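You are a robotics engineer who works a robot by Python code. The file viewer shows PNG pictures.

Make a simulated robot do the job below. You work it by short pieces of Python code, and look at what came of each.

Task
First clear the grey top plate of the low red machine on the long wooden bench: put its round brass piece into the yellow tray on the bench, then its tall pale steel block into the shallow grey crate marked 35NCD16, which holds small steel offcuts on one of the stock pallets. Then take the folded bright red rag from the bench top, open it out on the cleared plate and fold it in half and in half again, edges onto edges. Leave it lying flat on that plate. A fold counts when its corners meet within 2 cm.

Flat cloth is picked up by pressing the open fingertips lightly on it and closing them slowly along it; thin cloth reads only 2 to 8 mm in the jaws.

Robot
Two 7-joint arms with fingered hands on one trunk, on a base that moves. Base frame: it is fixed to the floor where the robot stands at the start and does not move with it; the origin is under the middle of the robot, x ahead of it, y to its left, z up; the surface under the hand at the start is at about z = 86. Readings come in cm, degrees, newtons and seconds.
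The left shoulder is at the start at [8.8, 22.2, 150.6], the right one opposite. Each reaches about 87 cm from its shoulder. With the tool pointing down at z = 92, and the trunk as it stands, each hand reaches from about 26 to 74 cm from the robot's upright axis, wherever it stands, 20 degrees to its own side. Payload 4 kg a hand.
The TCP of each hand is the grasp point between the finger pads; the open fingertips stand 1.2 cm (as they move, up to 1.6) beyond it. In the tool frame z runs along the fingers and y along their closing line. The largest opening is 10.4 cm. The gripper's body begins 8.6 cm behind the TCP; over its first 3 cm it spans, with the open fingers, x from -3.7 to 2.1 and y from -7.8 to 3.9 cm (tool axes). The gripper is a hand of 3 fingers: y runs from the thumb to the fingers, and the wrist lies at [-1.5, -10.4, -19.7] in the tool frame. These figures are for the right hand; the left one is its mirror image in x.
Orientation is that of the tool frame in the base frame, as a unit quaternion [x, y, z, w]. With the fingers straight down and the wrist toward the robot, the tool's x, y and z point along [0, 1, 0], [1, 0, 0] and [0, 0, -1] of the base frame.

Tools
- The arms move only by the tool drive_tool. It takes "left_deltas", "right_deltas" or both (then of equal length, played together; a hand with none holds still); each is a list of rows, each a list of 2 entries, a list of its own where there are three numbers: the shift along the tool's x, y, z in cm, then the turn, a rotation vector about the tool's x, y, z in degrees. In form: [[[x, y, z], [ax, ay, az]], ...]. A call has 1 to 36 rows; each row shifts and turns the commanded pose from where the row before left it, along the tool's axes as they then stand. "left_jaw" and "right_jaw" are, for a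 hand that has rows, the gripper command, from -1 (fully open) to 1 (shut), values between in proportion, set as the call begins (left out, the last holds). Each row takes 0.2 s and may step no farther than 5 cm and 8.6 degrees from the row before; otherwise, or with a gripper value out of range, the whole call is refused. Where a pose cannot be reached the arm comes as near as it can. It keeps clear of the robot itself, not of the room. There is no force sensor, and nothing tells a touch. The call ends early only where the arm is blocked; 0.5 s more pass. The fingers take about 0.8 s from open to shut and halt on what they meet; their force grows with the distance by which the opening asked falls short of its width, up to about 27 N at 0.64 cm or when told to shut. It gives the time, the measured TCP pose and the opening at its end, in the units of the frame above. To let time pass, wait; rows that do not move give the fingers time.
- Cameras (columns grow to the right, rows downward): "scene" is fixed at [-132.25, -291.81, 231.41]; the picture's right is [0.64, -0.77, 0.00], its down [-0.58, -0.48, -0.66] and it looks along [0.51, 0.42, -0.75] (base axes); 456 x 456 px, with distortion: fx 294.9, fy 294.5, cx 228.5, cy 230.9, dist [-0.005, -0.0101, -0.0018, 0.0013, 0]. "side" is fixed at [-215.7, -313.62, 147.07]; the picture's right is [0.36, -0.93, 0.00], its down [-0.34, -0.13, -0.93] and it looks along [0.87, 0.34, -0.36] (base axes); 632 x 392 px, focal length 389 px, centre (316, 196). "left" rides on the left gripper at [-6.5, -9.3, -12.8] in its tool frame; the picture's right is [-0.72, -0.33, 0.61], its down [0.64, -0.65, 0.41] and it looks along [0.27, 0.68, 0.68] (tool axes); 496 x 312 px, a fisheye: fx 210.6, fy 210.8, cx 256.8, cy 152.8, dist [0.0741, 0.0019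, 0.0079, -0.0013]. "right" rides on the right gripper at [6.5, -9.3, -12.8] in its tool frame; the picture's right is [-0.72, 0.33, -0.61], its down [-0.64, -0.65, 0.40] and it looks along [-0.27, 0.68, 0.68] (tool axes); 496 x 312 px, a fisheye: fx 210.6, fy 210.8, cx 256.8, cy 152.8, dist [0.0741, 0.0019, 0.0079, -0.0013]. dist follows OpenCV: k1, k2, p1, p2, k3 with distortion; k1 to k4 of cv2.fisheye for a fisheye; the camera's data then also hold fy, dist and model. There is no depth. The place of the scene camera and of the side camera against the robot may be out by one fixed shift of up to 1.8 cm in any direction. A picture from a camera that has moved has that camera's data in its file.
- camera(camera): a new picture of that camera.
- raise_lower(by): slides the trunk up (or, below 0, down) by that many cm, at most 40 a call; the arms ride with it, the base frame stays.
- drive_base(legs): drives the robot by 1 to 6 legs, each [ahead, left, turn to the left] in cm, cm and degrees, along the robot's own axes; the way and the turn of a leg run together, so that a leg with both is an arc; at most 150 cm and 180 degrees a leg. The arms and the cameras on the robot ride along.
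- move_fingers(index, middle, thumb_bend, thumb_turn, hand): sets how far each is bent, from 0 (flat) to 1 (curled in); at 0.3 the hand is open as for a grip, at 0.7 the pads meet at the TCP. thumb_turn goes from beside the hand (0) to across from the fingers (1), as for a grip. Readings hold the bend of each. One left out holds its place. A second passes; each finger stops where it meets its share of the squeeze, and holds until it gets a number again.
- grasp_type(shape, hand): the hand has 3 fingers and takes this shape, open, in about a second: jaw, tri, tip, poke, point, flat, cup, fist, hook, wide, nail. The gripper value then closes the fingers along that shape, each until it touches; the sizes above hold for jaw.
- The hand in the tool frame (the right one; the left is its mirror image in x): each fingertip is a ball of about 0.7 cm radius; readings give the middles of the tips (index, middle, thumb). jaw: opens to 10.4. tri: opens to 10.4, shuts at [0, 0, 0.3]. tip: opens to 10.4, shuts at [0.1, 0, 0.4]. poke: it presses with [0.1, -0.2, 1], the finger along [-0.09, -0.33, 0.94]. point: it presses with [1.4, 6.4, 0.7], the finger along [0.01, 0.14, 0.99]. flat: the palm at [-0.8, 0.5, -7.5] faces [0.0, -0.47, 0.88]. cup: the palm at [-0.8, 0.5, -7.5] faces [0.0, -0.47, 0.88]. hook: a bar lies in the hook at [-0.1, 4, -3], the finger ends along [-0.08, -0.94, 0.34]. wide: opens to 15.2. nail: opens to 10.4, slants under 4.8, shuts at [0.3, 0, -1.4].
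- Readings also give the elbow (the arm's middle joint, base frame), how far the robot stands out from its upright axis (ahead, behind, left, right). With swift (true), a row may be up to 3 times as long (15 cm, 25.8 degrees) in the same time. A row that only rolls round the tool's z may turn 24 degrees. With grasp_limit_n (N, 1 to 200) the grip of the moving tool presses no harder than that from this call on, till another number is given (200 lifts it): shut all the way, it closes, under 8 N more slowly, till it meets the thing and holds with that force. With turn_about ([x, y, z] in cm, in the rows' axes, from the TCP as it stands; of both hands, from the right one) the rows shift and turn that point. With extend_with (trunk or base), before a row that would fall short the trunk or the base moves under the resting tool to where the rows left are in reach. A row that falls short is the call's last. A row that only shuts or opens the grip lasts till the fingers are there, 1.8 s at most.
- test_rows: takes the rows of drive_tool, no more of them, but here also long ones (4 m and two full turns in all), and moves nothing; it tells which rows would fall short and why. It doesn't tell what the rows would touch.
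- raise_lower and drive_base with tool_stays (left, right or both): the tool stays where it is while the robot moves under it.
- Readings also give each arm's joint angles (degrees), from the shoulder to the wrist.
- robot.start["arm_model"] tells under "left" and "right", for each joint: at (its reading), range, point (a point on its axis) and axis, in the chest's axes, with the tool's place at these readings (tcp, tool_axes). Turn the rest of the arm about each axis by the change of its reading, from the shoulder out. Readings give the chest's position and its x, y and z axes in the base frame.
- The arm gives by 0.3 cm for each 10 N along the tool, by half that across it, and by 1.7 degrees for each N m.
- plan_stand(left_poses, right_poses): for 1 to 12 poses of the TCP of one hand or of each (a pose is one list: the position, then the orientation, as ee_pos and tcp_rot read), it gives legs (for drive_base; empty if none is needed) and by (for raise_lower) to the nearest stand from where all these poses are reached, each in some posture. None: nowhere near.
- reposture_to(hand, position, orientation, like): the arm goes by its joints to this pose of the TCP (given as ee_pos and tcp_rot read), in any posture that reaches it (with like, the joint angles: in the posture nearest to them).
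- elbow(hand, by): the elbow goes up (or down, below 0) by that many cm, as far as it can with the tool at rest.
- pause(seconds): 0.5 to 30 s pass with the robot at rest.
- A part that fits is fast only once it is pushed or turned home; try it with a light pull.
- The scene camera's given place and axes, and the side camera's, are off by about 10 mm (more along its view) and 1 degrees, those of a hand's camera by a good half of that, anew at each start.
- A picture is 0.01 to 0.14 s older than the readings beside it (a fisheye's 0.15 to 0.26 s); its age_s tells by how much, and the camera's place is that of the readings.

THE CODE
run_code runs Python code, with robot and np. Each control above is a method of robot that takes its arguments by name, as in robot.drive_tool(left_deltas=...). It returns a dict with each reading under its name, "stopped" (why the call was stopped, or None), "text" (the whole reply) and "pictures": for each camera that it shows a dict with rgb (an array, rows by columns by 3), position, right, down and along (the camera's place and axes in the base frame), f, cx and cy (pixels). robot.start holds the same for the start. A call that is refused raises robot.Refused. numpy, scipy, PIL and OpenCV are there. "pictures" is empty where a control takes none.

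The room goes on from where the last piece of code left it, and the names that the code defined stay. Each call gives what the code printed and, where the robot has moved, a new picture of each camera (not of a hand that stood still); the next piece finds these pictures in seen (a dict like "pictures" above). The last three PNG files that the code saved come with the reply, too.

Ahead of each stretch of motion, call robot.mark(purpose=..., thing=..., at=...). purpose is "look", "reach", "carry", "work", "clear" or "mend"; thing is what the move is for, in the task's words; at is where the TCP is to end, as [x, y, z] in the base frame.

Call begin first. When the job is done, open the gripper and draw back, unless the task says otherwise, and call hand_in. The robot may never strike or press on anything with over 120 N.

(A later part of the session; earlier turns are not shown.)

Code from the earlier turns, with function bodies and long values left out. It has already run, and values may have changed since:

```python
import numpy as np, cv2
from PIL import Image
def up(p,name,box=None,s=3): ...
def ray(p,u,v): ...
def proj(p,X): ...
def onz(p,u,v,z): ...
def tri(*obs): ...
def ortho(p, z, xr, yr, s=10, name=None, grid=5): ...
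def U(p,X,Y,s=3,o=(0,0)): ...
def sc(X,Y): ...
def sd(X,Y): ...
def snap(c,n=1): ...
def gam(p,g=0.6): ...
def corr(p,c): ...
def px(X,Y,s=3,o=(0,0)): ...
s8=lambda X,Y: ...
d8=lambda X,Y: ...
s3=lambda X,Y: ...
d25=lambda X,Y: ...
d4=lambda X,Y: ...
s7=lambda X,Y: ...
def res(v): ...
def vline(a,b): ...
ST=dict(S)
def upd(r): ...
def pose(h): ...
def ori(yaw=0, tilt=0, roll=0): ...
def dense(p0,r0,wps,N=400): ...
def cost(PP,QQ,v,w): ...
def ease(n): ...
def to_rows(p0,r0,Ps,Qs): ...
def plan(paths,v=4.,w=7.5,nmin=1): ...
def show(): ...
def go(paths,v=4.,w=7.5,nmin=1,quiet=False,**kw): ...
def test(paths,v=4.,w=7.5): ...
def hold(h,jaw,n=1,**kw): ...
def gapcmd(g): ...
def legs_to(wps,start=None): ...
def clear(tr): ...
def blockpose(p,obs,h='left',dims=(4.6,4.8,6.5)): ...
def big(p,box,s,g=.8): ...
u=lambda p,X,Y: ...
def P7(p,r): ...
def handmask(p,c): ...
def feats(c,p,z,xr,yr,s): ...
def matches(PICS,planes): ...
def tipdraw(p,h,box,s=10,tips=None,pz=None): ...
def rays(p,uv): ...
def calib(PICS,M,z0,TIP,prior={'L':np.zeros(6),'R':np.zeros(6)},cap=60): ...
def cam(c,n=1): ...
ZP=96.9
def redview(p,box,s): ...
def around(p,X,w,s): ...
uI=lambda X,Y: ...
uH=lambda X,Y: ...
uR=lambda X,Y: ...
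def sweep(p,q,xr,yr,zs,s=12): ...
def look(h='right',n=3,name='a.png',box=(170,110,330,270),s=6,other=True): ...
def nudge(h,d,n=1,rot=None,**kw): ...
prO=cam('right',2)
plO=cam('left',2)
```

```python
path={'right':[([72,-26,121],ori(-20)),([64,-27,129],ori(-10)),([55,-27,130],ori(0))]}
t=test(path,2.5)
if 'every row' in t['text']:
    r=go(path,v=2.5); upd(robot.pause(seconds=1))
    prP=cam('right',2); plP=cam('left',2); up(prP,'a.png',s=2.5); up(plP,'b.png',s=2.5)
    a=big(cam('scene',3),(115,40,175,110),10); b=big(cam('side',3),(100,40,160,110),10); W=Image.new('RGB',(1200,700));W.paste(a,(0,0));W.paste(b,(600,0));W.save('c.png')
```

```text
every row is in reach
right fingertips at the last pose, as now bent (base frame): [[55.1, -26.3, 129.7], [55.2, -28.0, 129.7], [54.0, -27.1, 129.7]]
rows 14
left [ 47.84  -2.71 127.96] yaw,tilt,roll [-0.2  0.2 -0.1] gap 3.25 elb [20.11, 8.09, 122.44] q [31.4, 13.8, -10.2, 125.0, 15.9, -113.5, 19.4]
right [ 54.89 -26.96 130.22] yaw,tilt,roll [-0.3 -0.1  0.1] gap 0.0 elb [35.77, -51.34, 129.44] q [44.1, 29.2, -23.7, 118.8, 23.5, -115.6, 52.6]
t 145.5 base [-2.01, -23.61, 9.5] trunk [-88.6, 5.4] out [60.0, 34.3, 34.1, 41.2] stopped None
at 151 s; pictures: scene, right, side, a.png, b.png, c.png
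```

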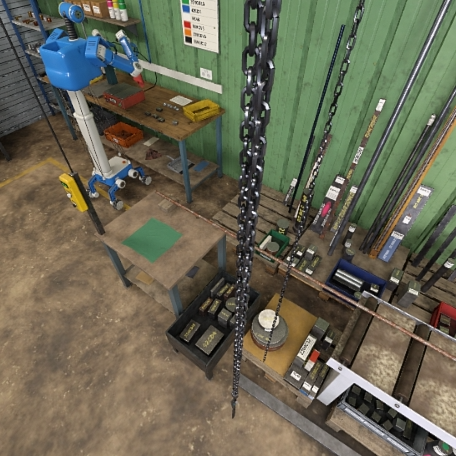

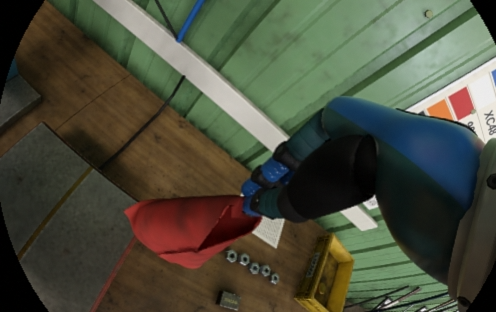

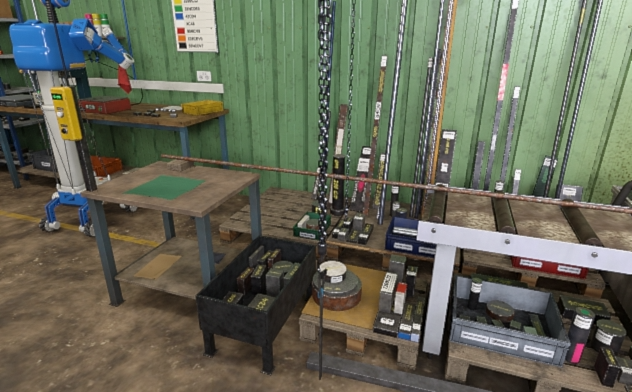

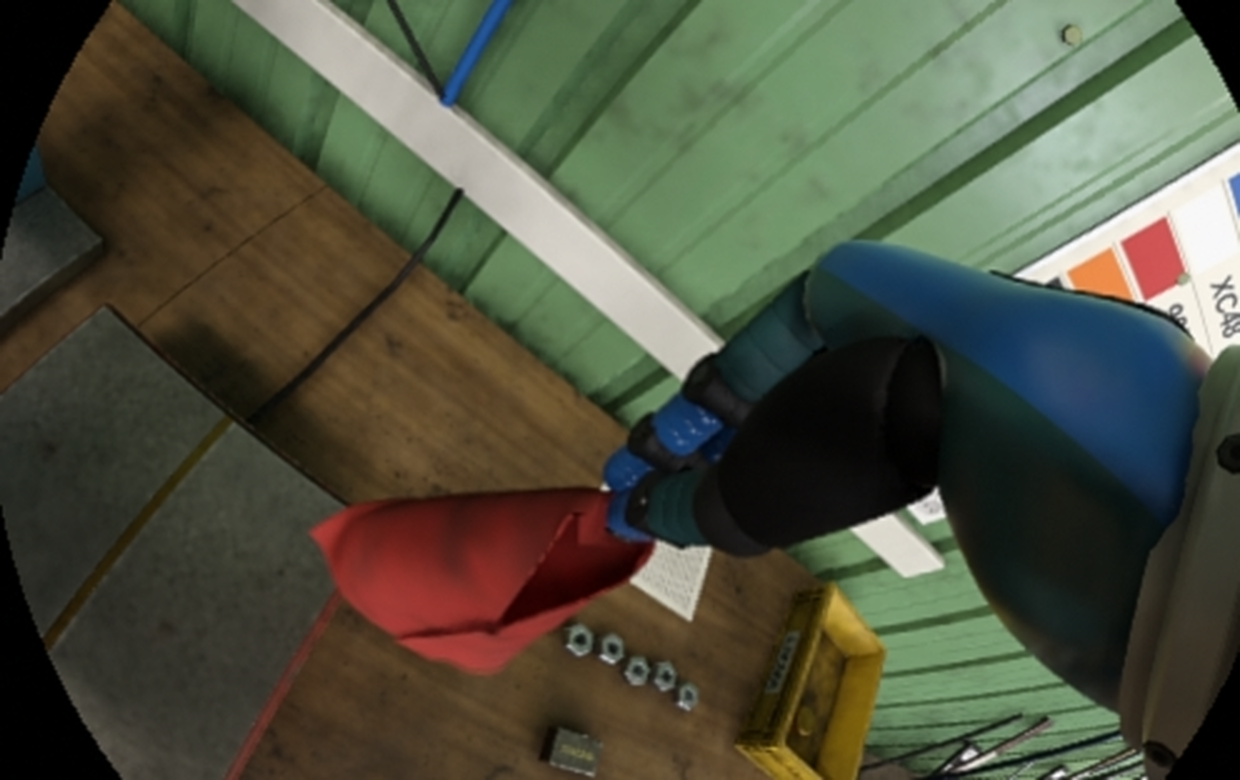

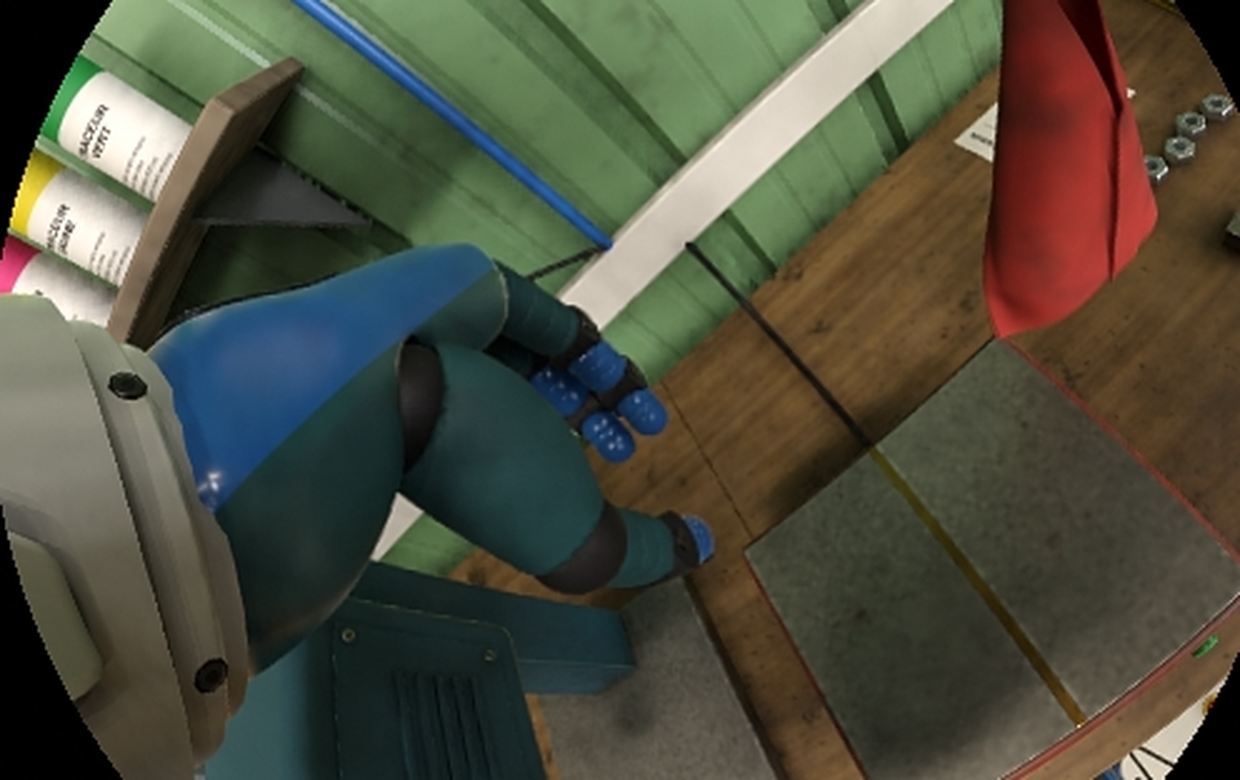

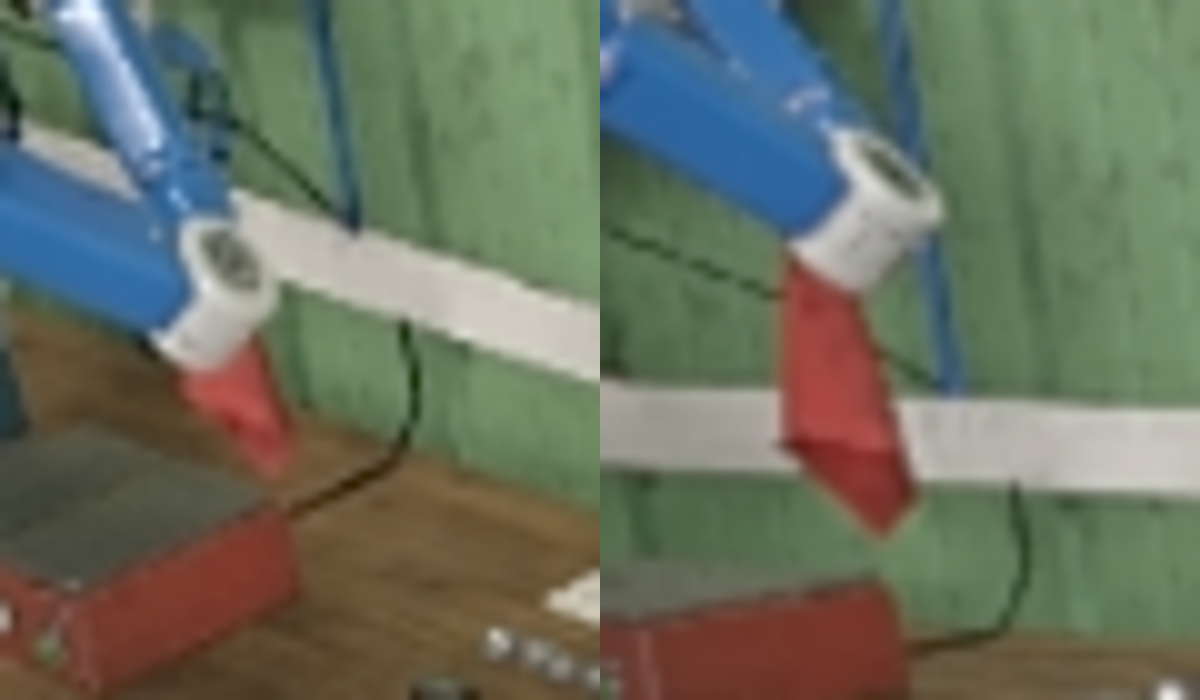

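```python
scP=cam('scene',2); sdP=cam('side',2)
print('C',tri(u(prP,310,533),u(plP,998,338),U(sdP,880-600,540,10,(100,40))),tri(u(prP,310,533),u(plP,998,338)))
print('B',tri(u(prP,397,637),u(plP,1113,280)))
print('right bulge',tri(u(prP,492,673),u(plP,1157,215)))
print('cross',tri(u(prP,495,628),u(plP,1115,118)))
a=redview(prP,(110,180,280,285),7); b=redview(plP,(380,0,480,145),6); W=Image.new('RGB',(1790,870));W.paste(a,(0,0));W.paste(b,(1190,0));W.save('a.png')
```

```text
C (array([ 56.72, -21.34,  99.85]), [3.16, 0.53, 2.77]) (array([ 52.87, -19.24, 108.43]), [0.03, 0.03])
B (array([ 50.56, -27.16, 108.45]), [0.16, 0.16])
right bulge (array([ 52.05, -34.2 , 107.02]), [0.07, 0.07])
cross (array([ 51.53, -28.31, 120.1 ]), [0.05, 0.05])
at 154 s; pictures: a.png
```

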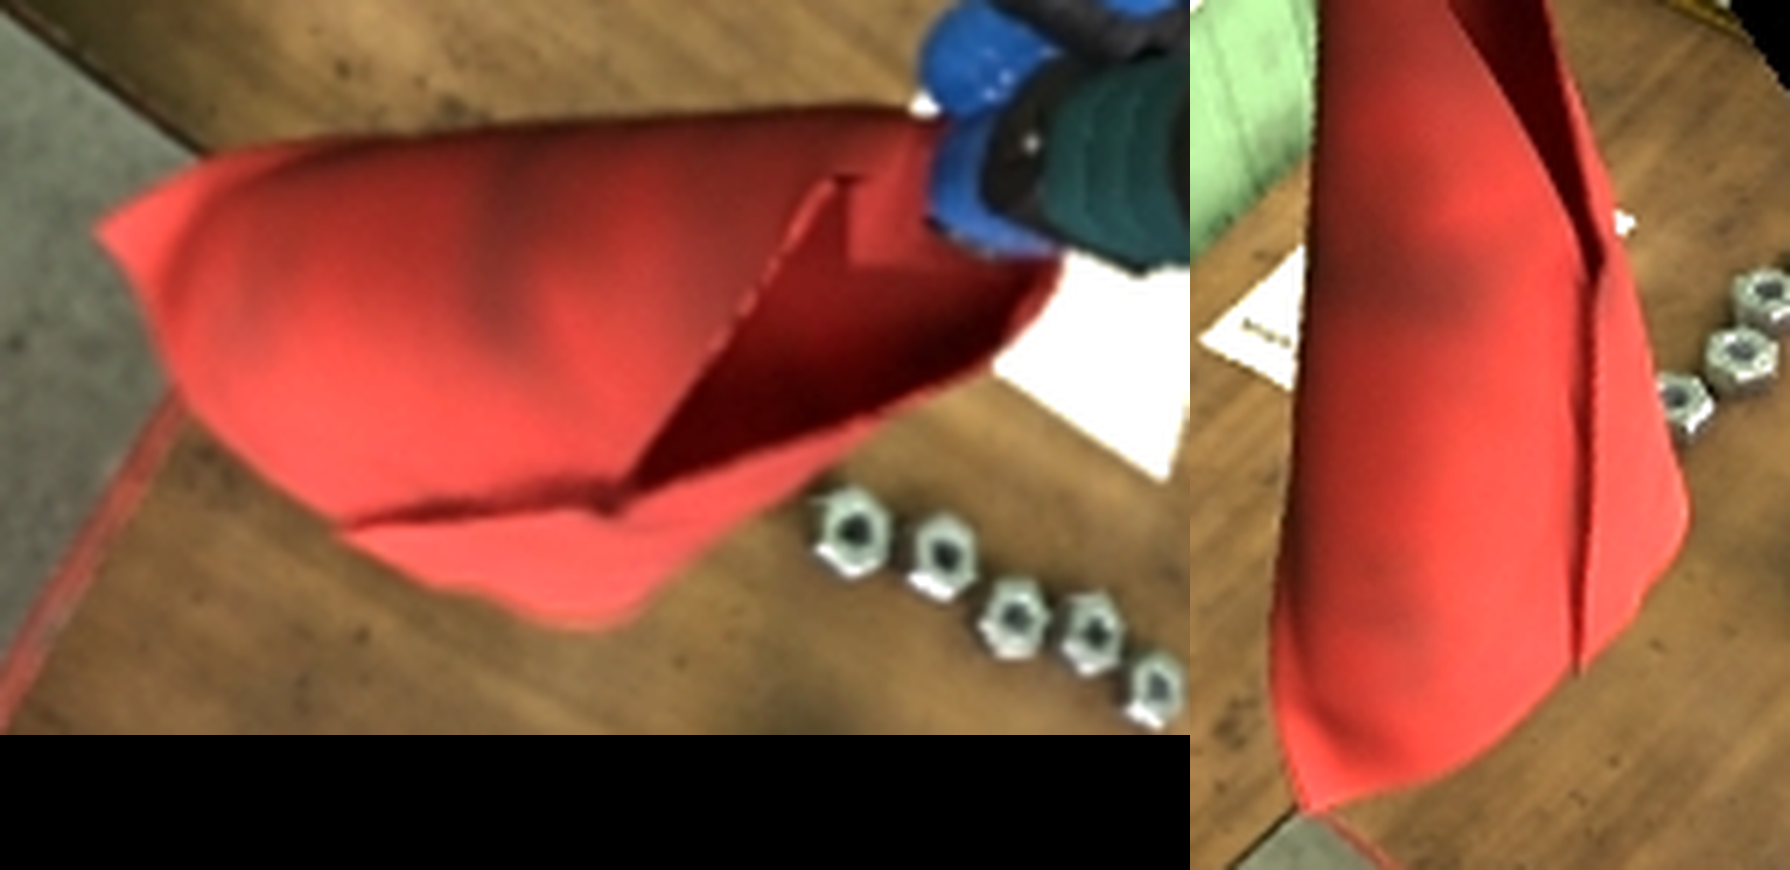

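```python
print('C',tri(U(scP,272,475,10,(115,40)),U(sdP,280,540,10,(100,40))))
print(proj(sdP,[[50.56,-27.16,108.45],[52.87,-19.24,108.43],[52.05,-34.2,107],[54.6,-27,129.8],[57.5,-27,100]]),px(182,440,10,(100,40)),px(318,495,10,(100,40)),px(280,540,10,(100,40)))
robot.mark(purpose='carry',thing='folded bright red rag',at=[31,-22.5,129.5])
lg,tr=legs_to([(-19,-11,10)]); print(lg)
r=upd(robot.drive_base(legs=lg)); show()
path={'right':[([31,-22.5,129.5],ori(47,12))],'left':[([25,7,122],ori(-15))]}
t=test(path,3,6)
```

```text
C (array([ 56.55, -25.64, 100.38]), [0.07, 0.07])
[[121.98  85.05]
 [117.25  84.41]
 [129.78  86.95]
 [121.03  59.03]
 [129.7   93.97]] (117.75, 83.55) (131.35, 89.05) (127.55, 93.55)
[[-14.61, 15.31, 0.5]]
left [ 30.45  10.79 128.06] yaw,tilt,roll [ 0.5  0.5 -0. ] gap 3.25 elb [2.84, 21.12, 122.12] q [31.4, 13.9, -10.2, 125.1, 15.9, -113.5, 19.4]
right [ 37.76 -13.35 130.23] yaw,tilt,roll [ 0.2 -0.2  0. ] gap 0.0 elb [18.94, -38.25, 129.61] q [44.1, 29.1, -23.7, 118.7, 23.5, -115.6, 52.6]
t 157.1 base [-19.18, -10.82, 10.1] trunk [-88.7, 5.3] out [60.0, 33.7, 34.2, 41.0] stopped None
every row is in reach
left fingertips at the last pose, as now bent (base frame): [[27.2, 5.5, 121.6], [27.7, 7.2, 121.6], [22.7, 7.4, 121.7]]
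right fingertips at the last pose, as now bent (base frame): [[30.8, -22.1, 129.1], [32.1, -23.2, 129.1], [30.7, -23.4, 128.9]]
at 157 s; pictures: scene, right, left, side
```

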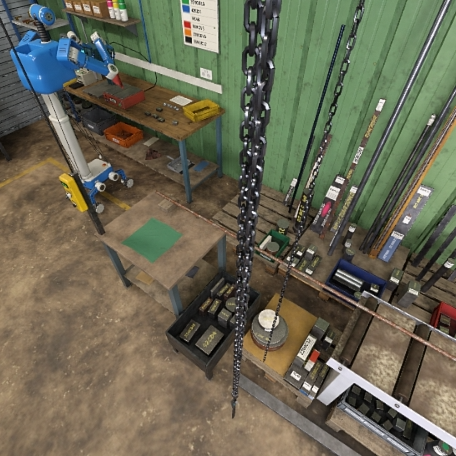

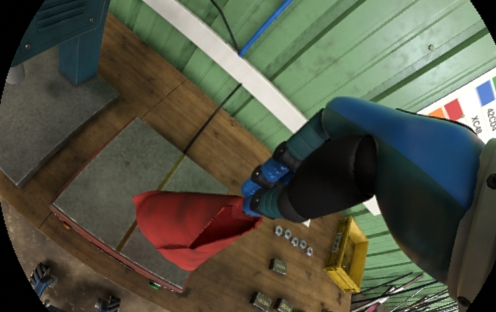

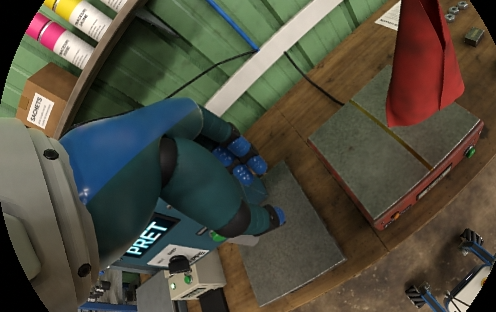

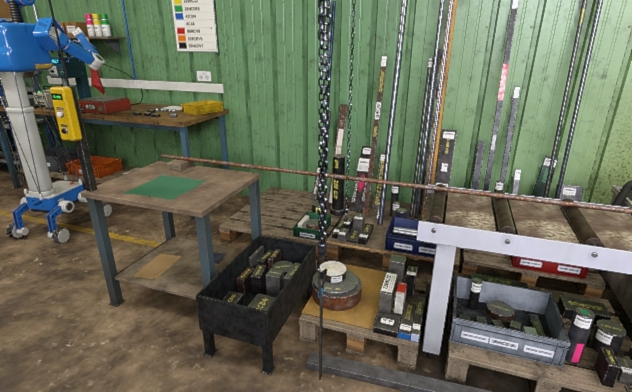

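```python
path={'right':[([31.5,-23,129.3],ori(47,10))],'left':[([26,8,122],ori(-15))]}
r=go(path,v=3,w=6)
prQ=cam('right',2); plQ=cam('left',2); up(prQ,'a.png',s=2.5); up(plQ,'b.png',s=2.5)
dg=np.array([np.cos(np.radians(46.7)),np.sin(np.radians(46.7)),0]); C0=np.array([33.5,-20.4,ZP])
lay=[(C0+dg*s_+[0,0,h_],ori(47,t_)) for s_,h_,t_ in [(6,24,8),(15,15.5,6),(24,7,4),(29.5,2.2,3)]]
t=test({'right':lay},2)
```

```text
rows 10
left [ 26.09   7.81 122.09] yaw,tilt,roll [-15.1  -0.3  -0. ] gap 3.25 elb [-3.92, 21.85, 118.9] q [19.0, 15.6, -14.0, 130.7, 22.8, -104.6, 10.0]
right [ 31.56 -23.19 129.18] yaw,tilt,roll [46.9 10.  -0. ] gap 0.0 elb [5.57, -55.27, 129.61] q [14.1, 53.6, 0.4, 133.2, 65.2, -77.7, 7.9]
t 163.6 base [-19.17, -10.86, 10.1] trunk [-88.7, 5.3] out [54.1, 33.8, 36.1, 56.0] stopped None
right hand would fall short: row 24 (row 24: the arm is stretched; short by 1.1 cm and 0.0 degrees; the last pose is in reach with the trunk moved by -5.0 cm; with extend_with the robot looks for a place from which the rows are in reach)
right fingertips at the last pose, as now bent (base frame): [[53.4, 1.6, 98.8], [54.8, 0.5, 98.8], [53.3, 0.4, 98.8]]
at 166 s; pictures: scene, right, left, side, a.png, b.png
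```

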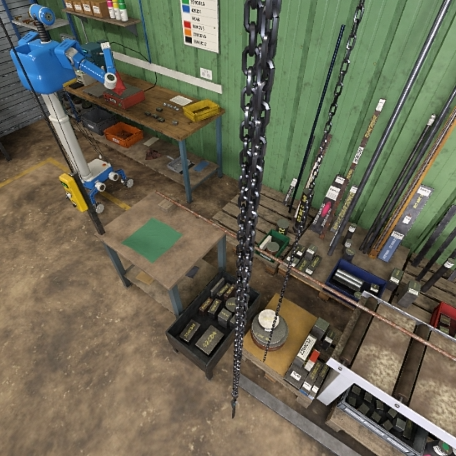

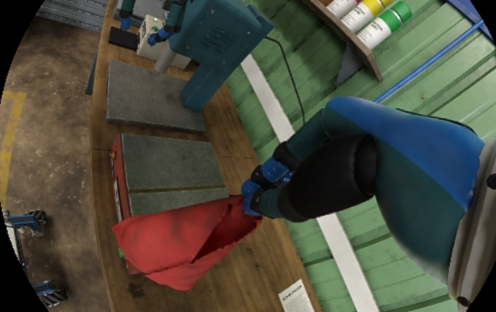

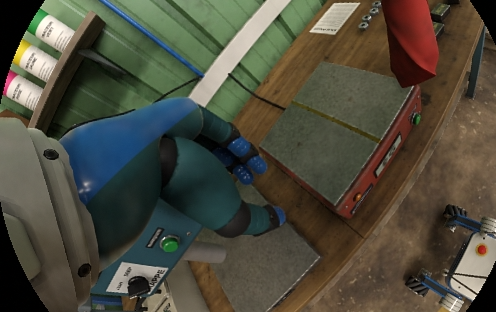

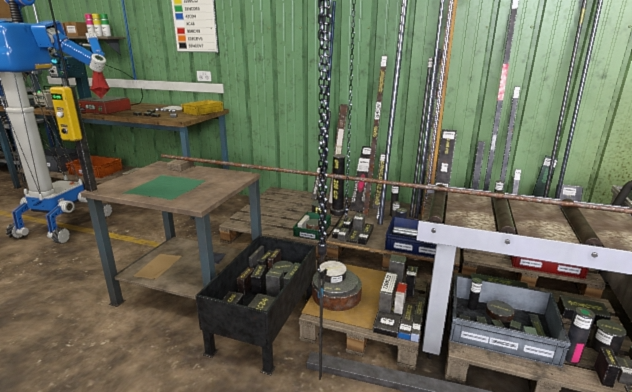

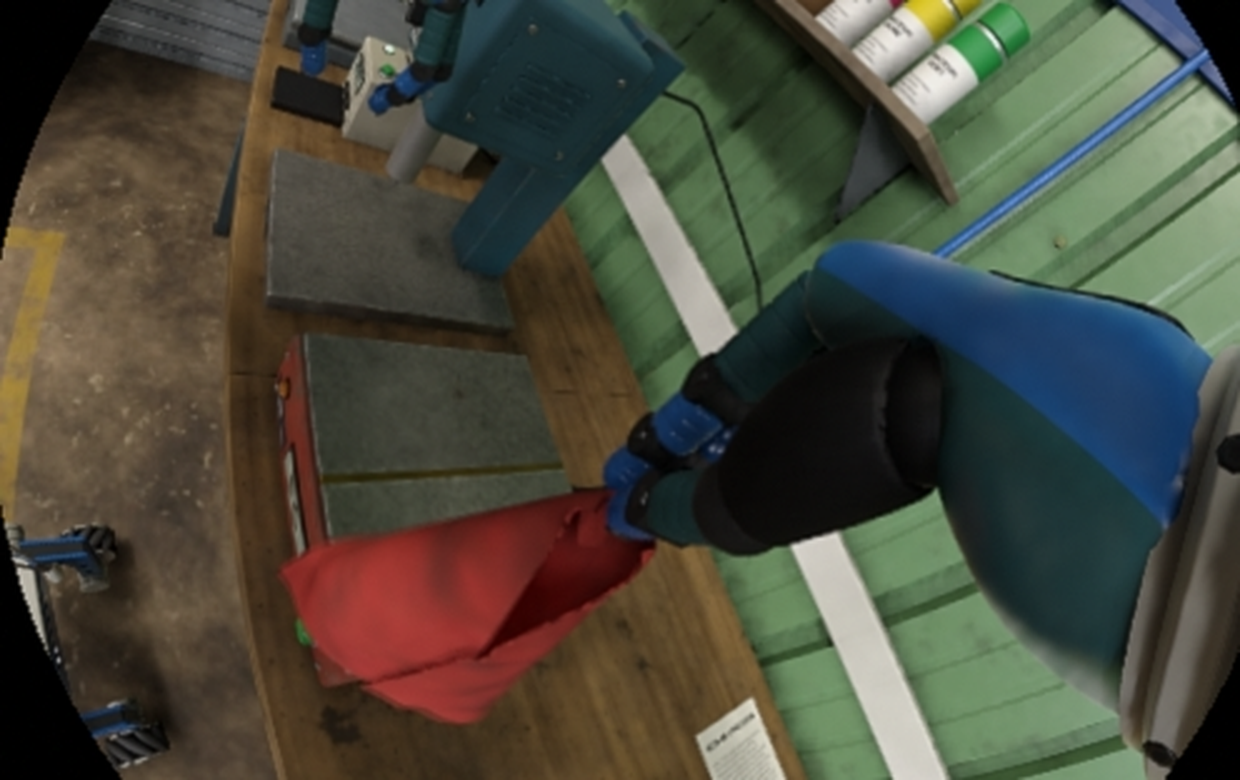

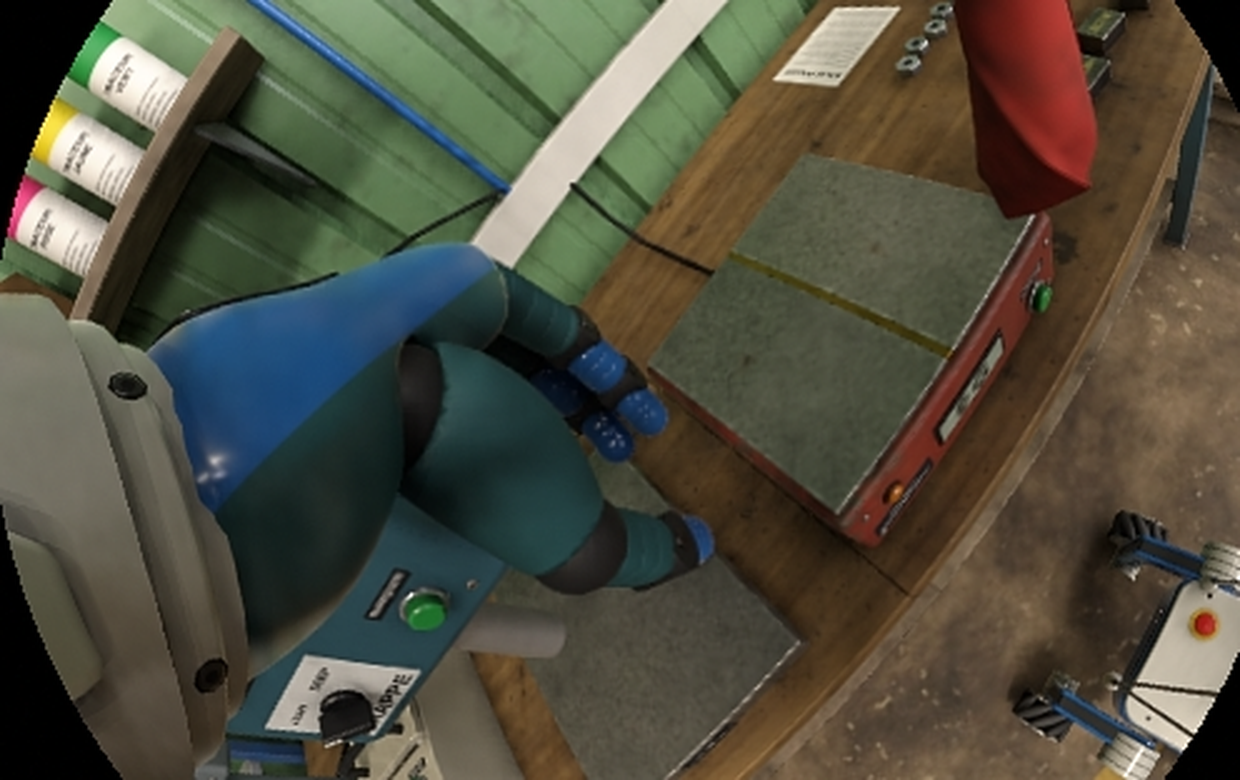

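```python
robot.mark(purpose='work',thing='folded bright red rag',at=(lay[-1][0]).round(1).tolist())
r=go({'right':lay[:2]},v=2)
def plate(name='a.png',z=None,n=2,s=20,g=.8,grid=5):
    z=z or ZP+.3
    pr_,pl_=cam('right',n),cam('left',n)
    a=ortho(gam(pl_,g),z,(26,64),(-29,12),s,None,grid); b=ortho(gam(pr_,g),z,(26,64),(-29,12),s,None,grid)
    Image.fromarray(np.hstack([a,b])).save(name); return pr_,pl_
prR,plR=plate('c.png'); up(prR,'a.png',s=2.5); up(plR,'b.png',(250,0,496,200),s=5)
```

```text
rows 14
left [ 25.87   7.79 122.11] yaw,tilt,roll [-15.1  -0.3  -0. ] gap 3.25 elb [-3.31, 21.78, 118.88] q [19.1, 15.6, -14.0, 130.8, 22.8, -104.8, 10.0]
right [ 43.85  -9.43 112.48] yaw,tilt,roll [47.3  6.4  0. ] gap 0.0 elb [13.44, -41.51, 124.87] q [31.4, 31.1, -28.9, 94.6, 42.8, -61.5, 0.7]
t 170.4 base [-19.17, -10.86, 10.1] trunk [-88.7, 5.3] out [66.7, 33.7, 36.2, 43.9] stopped None
at 170 s; pictures: scene, right, side, c.png, a.png, b.png
```

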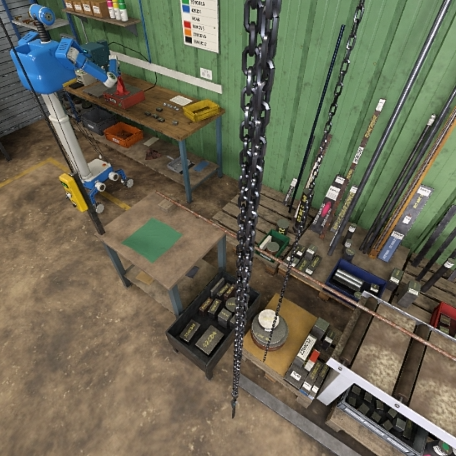

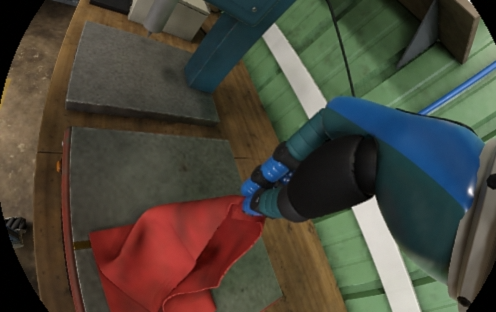

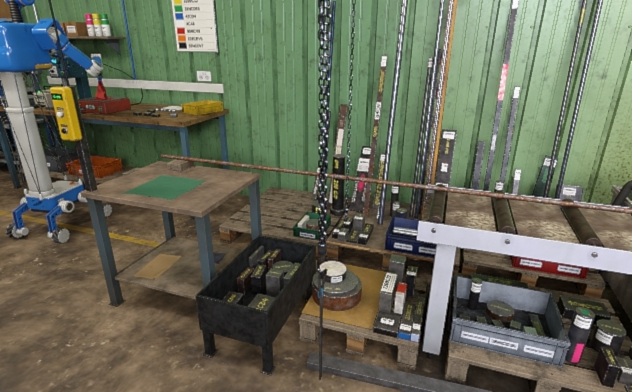

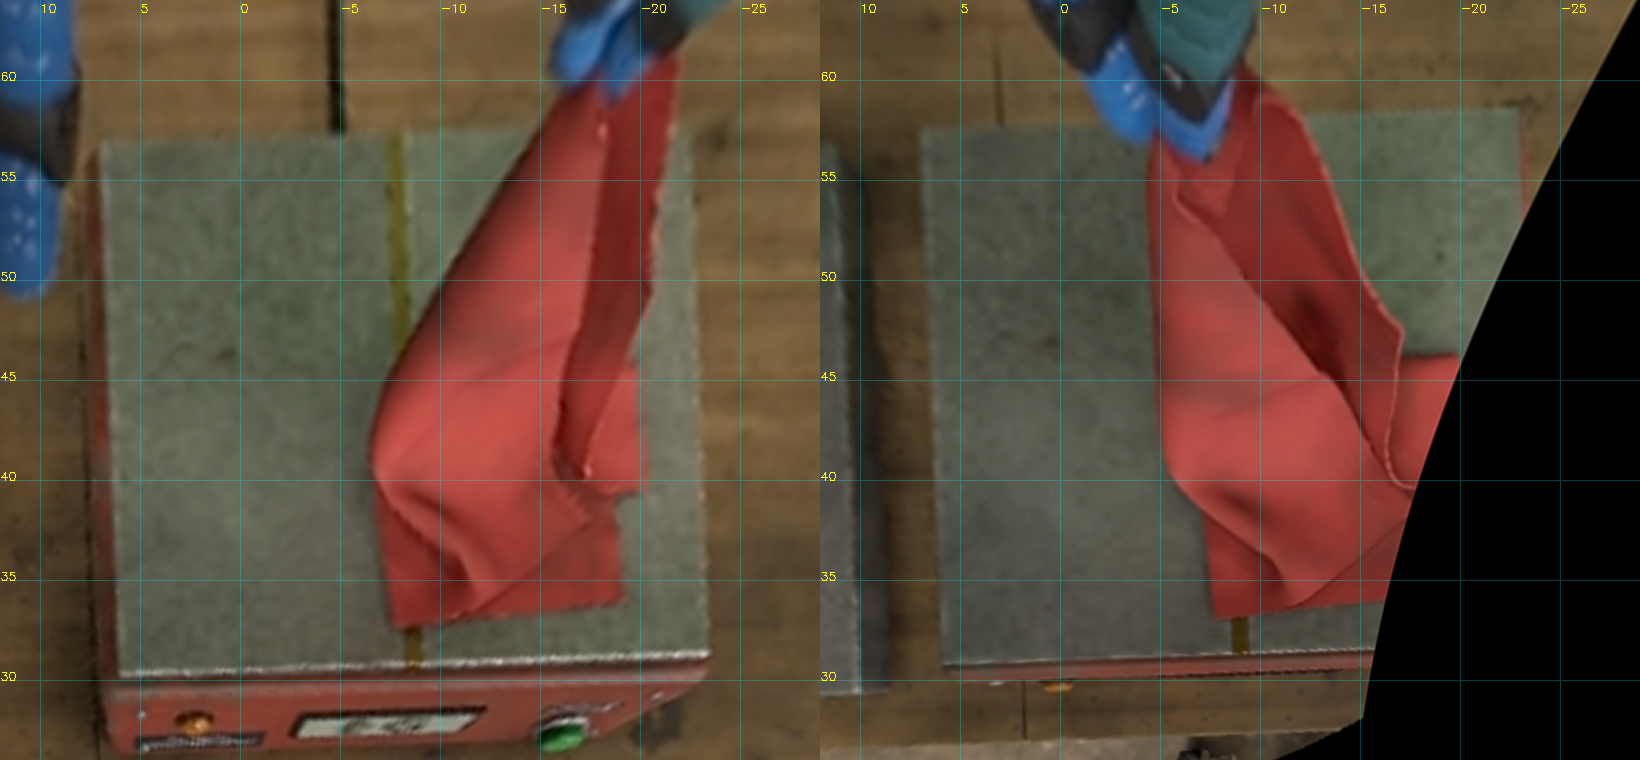

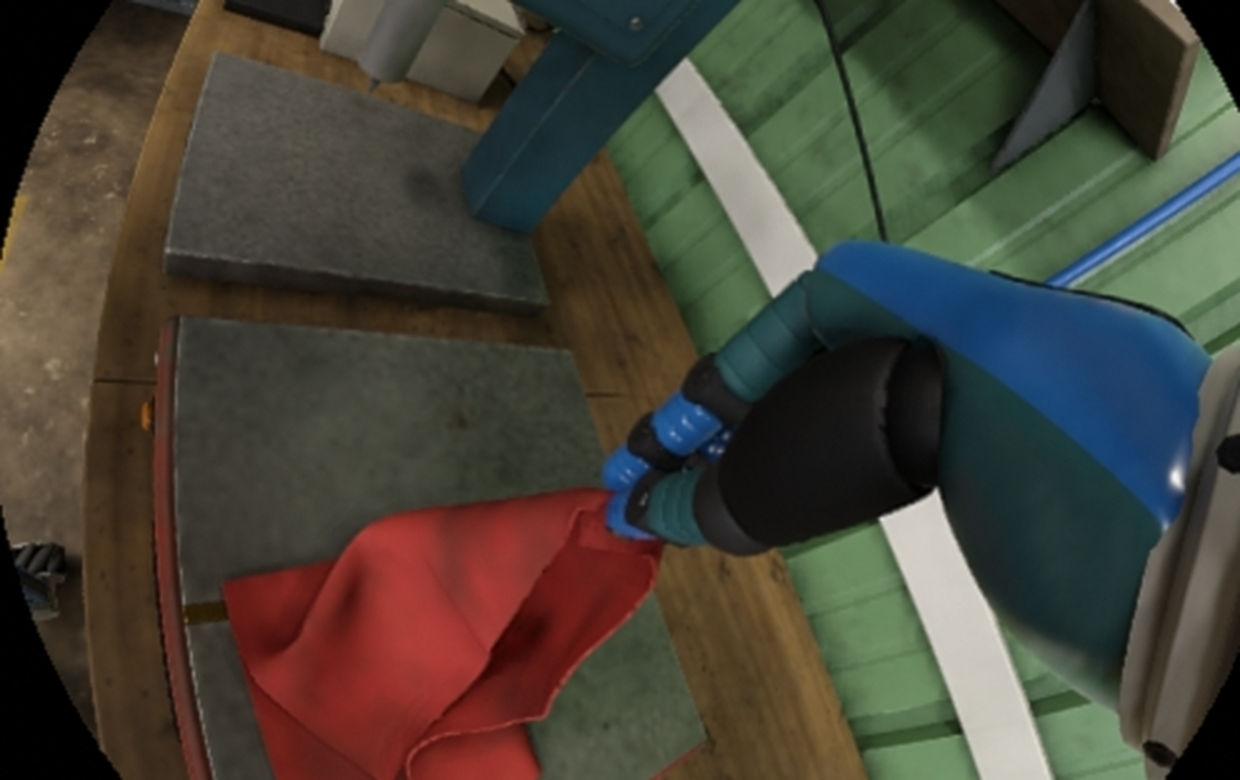

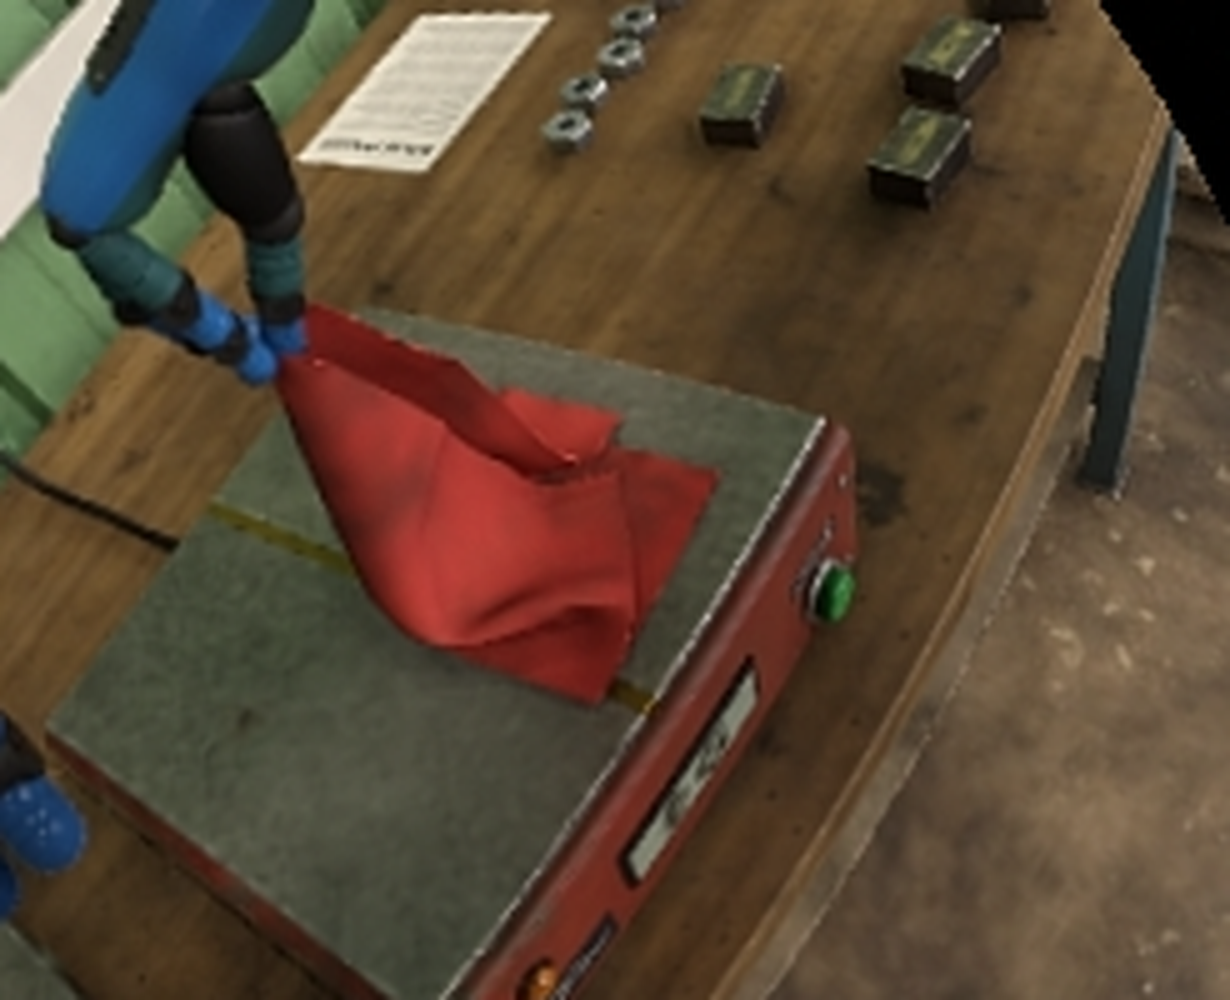

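```python
r=upd(robot.raise_lower(by=-7,tool_stays='both')); 
r=go({'right':[lay[2],(C0+dg*29.8+[0,0,3.0],ori(47,3))]},v=2)
prS,plS=plate('c.png'); up(prS,'a.png',s=2.5); up(plS,'b.png',(230,0,476,200),s=5)
```

```text
rows 11
left [ 26.03   7.94 122.1 ] yaw,tilt,roll [-15.1  -0.3  -0. ] gap 3.25 elb [1.65, 22.84, 115.44] q [30.1, 16.9, -10.8, 132.5, 29.6, -115.6, 15.9]
right [54.12  1.43 99.92] yaw,tilt,roll [46.7  3.1 -0. ] gap 0.0 elb [20.09, -25.31, 124.65] q [56.1, 9.2, -32.1, 38.9, 47.3, -45.2, -15.2]
t 175.6 base [-19.17, -10.86, 10.1] trunk [-81.7, 12.3] out [78.9, 33.7, 36.1, 29.8] stopped None
at 177 s; pictures: scene, right, side, c.png, a.png, b.png
```

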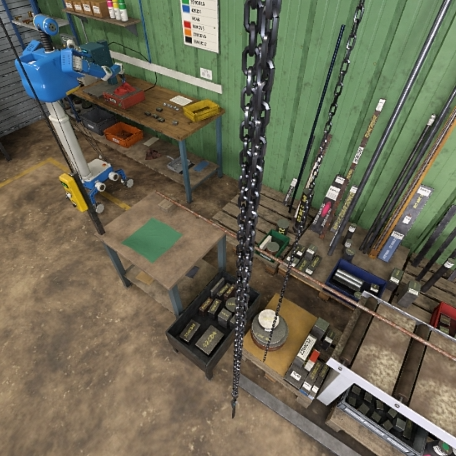

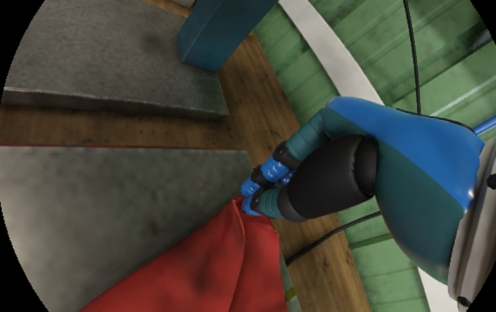

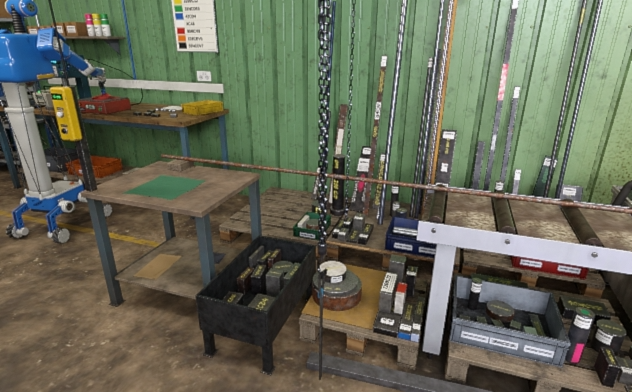

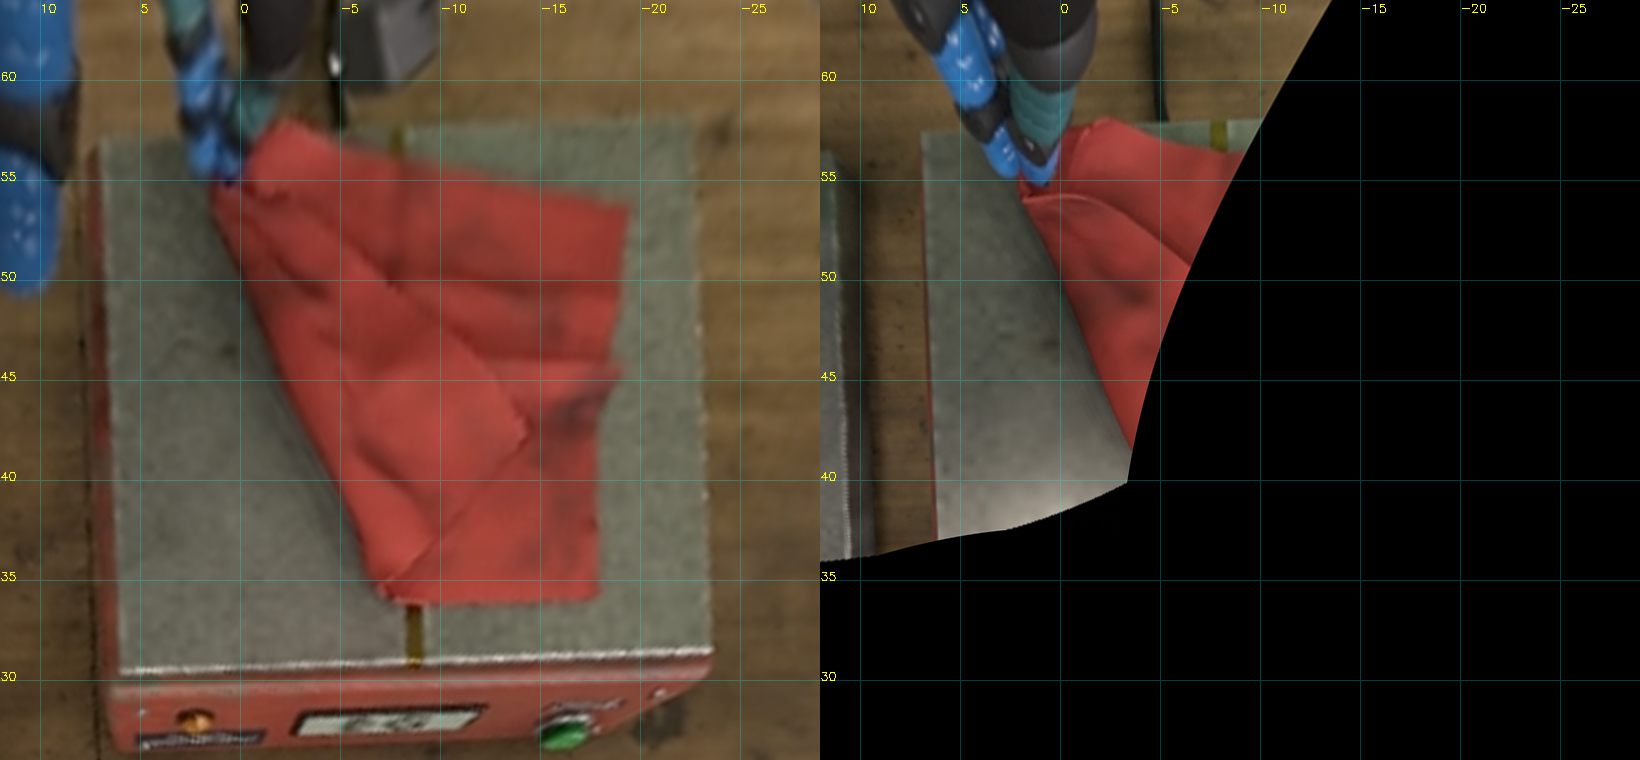

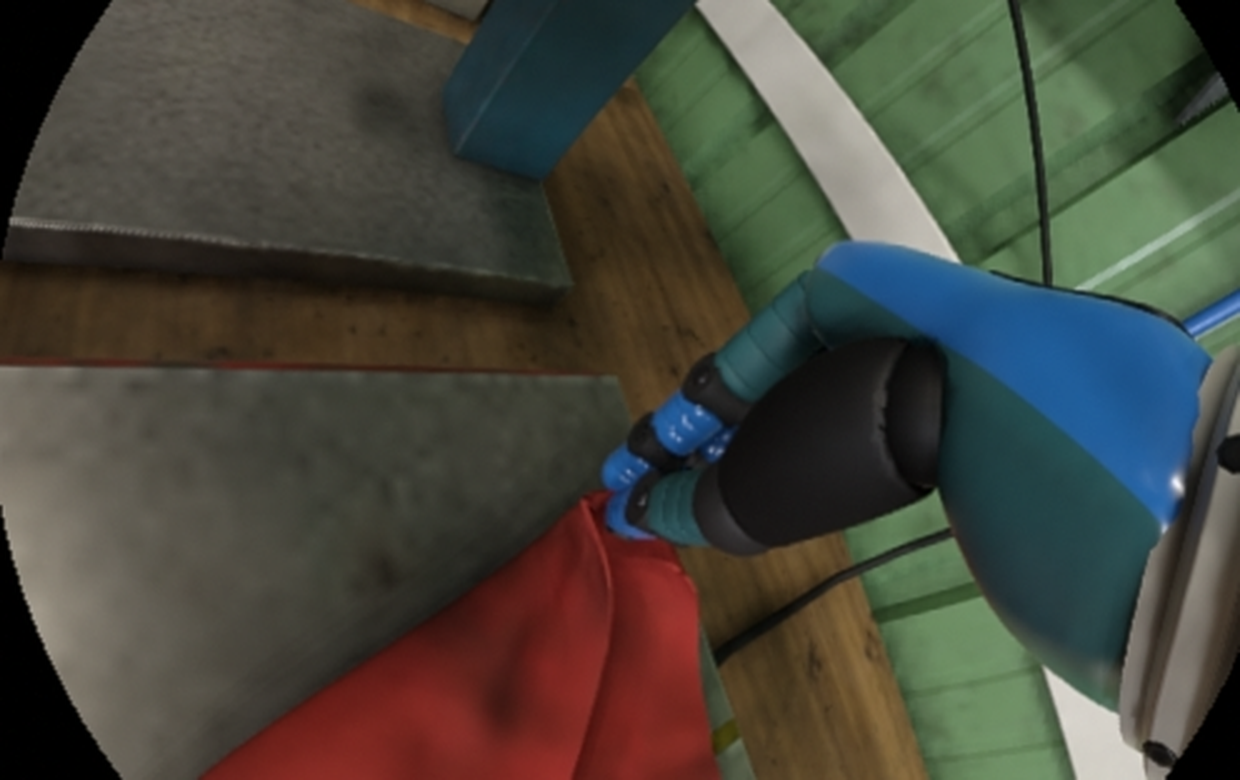

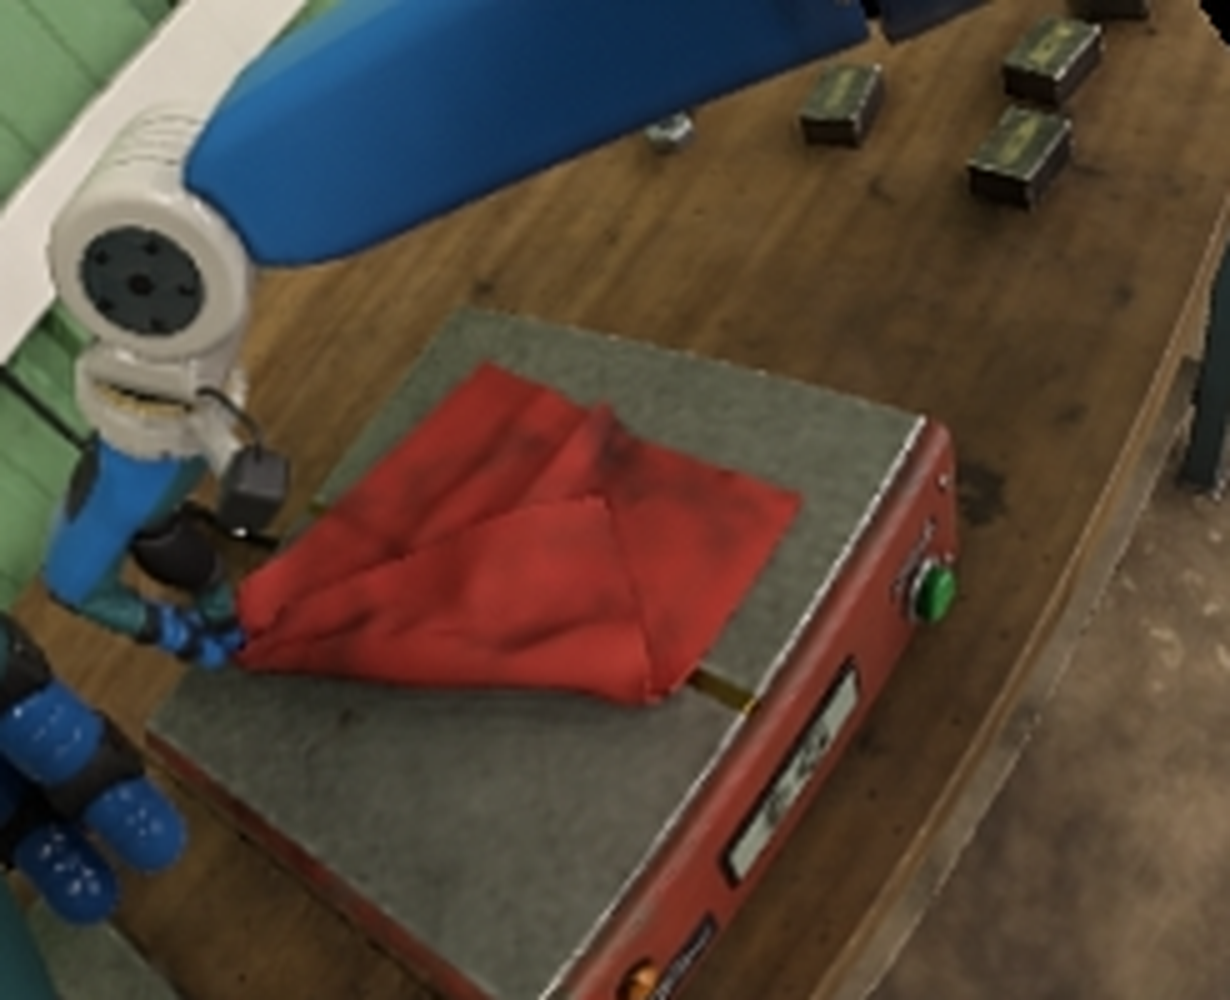

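```python
robot.mark(purpose='clear',thing='folded bright red rag',at=[47,-12,110])
hold('right',gapcmd(2.2),2)
r=go({'right':[([54,1.2,104],ori(47,2)),([47,-13,110],ori(47,0))]},v=3.5)
prT,plT=plate('c.png'); up(prT,'a.png',s=2.5); up(plT,'b.png',(230,0,476,200),s=5)
```

```text
rows 8
left [ 26.02   7.78 122.08] yaw,tilt,roll [-15.1  -0.3  -0. ] gap 3.25 elb [1.74, 22.51, 115.27] q [30.1, 16.9, -10.8, 132.4, 29.6, -115.5, 15.9]
right [ 47.07 -13.03 110.17] yaw,tilt,roll [46.9  0.1 -0.3] gap 2.19 elb [16.83, -41.48, 121.7] q [38.9, 33.8, -25.5, 89.5, 49.7, -71.6, -3.0]
t 181.6 base [-19.17, -10.86, 10.1] trunk [-81.7, 12.3] out [70.4, 33.7, 36.0, 44.6] stopped None
at 182 s; pictures: scene, right, side, c.png, a.png, b.png
```

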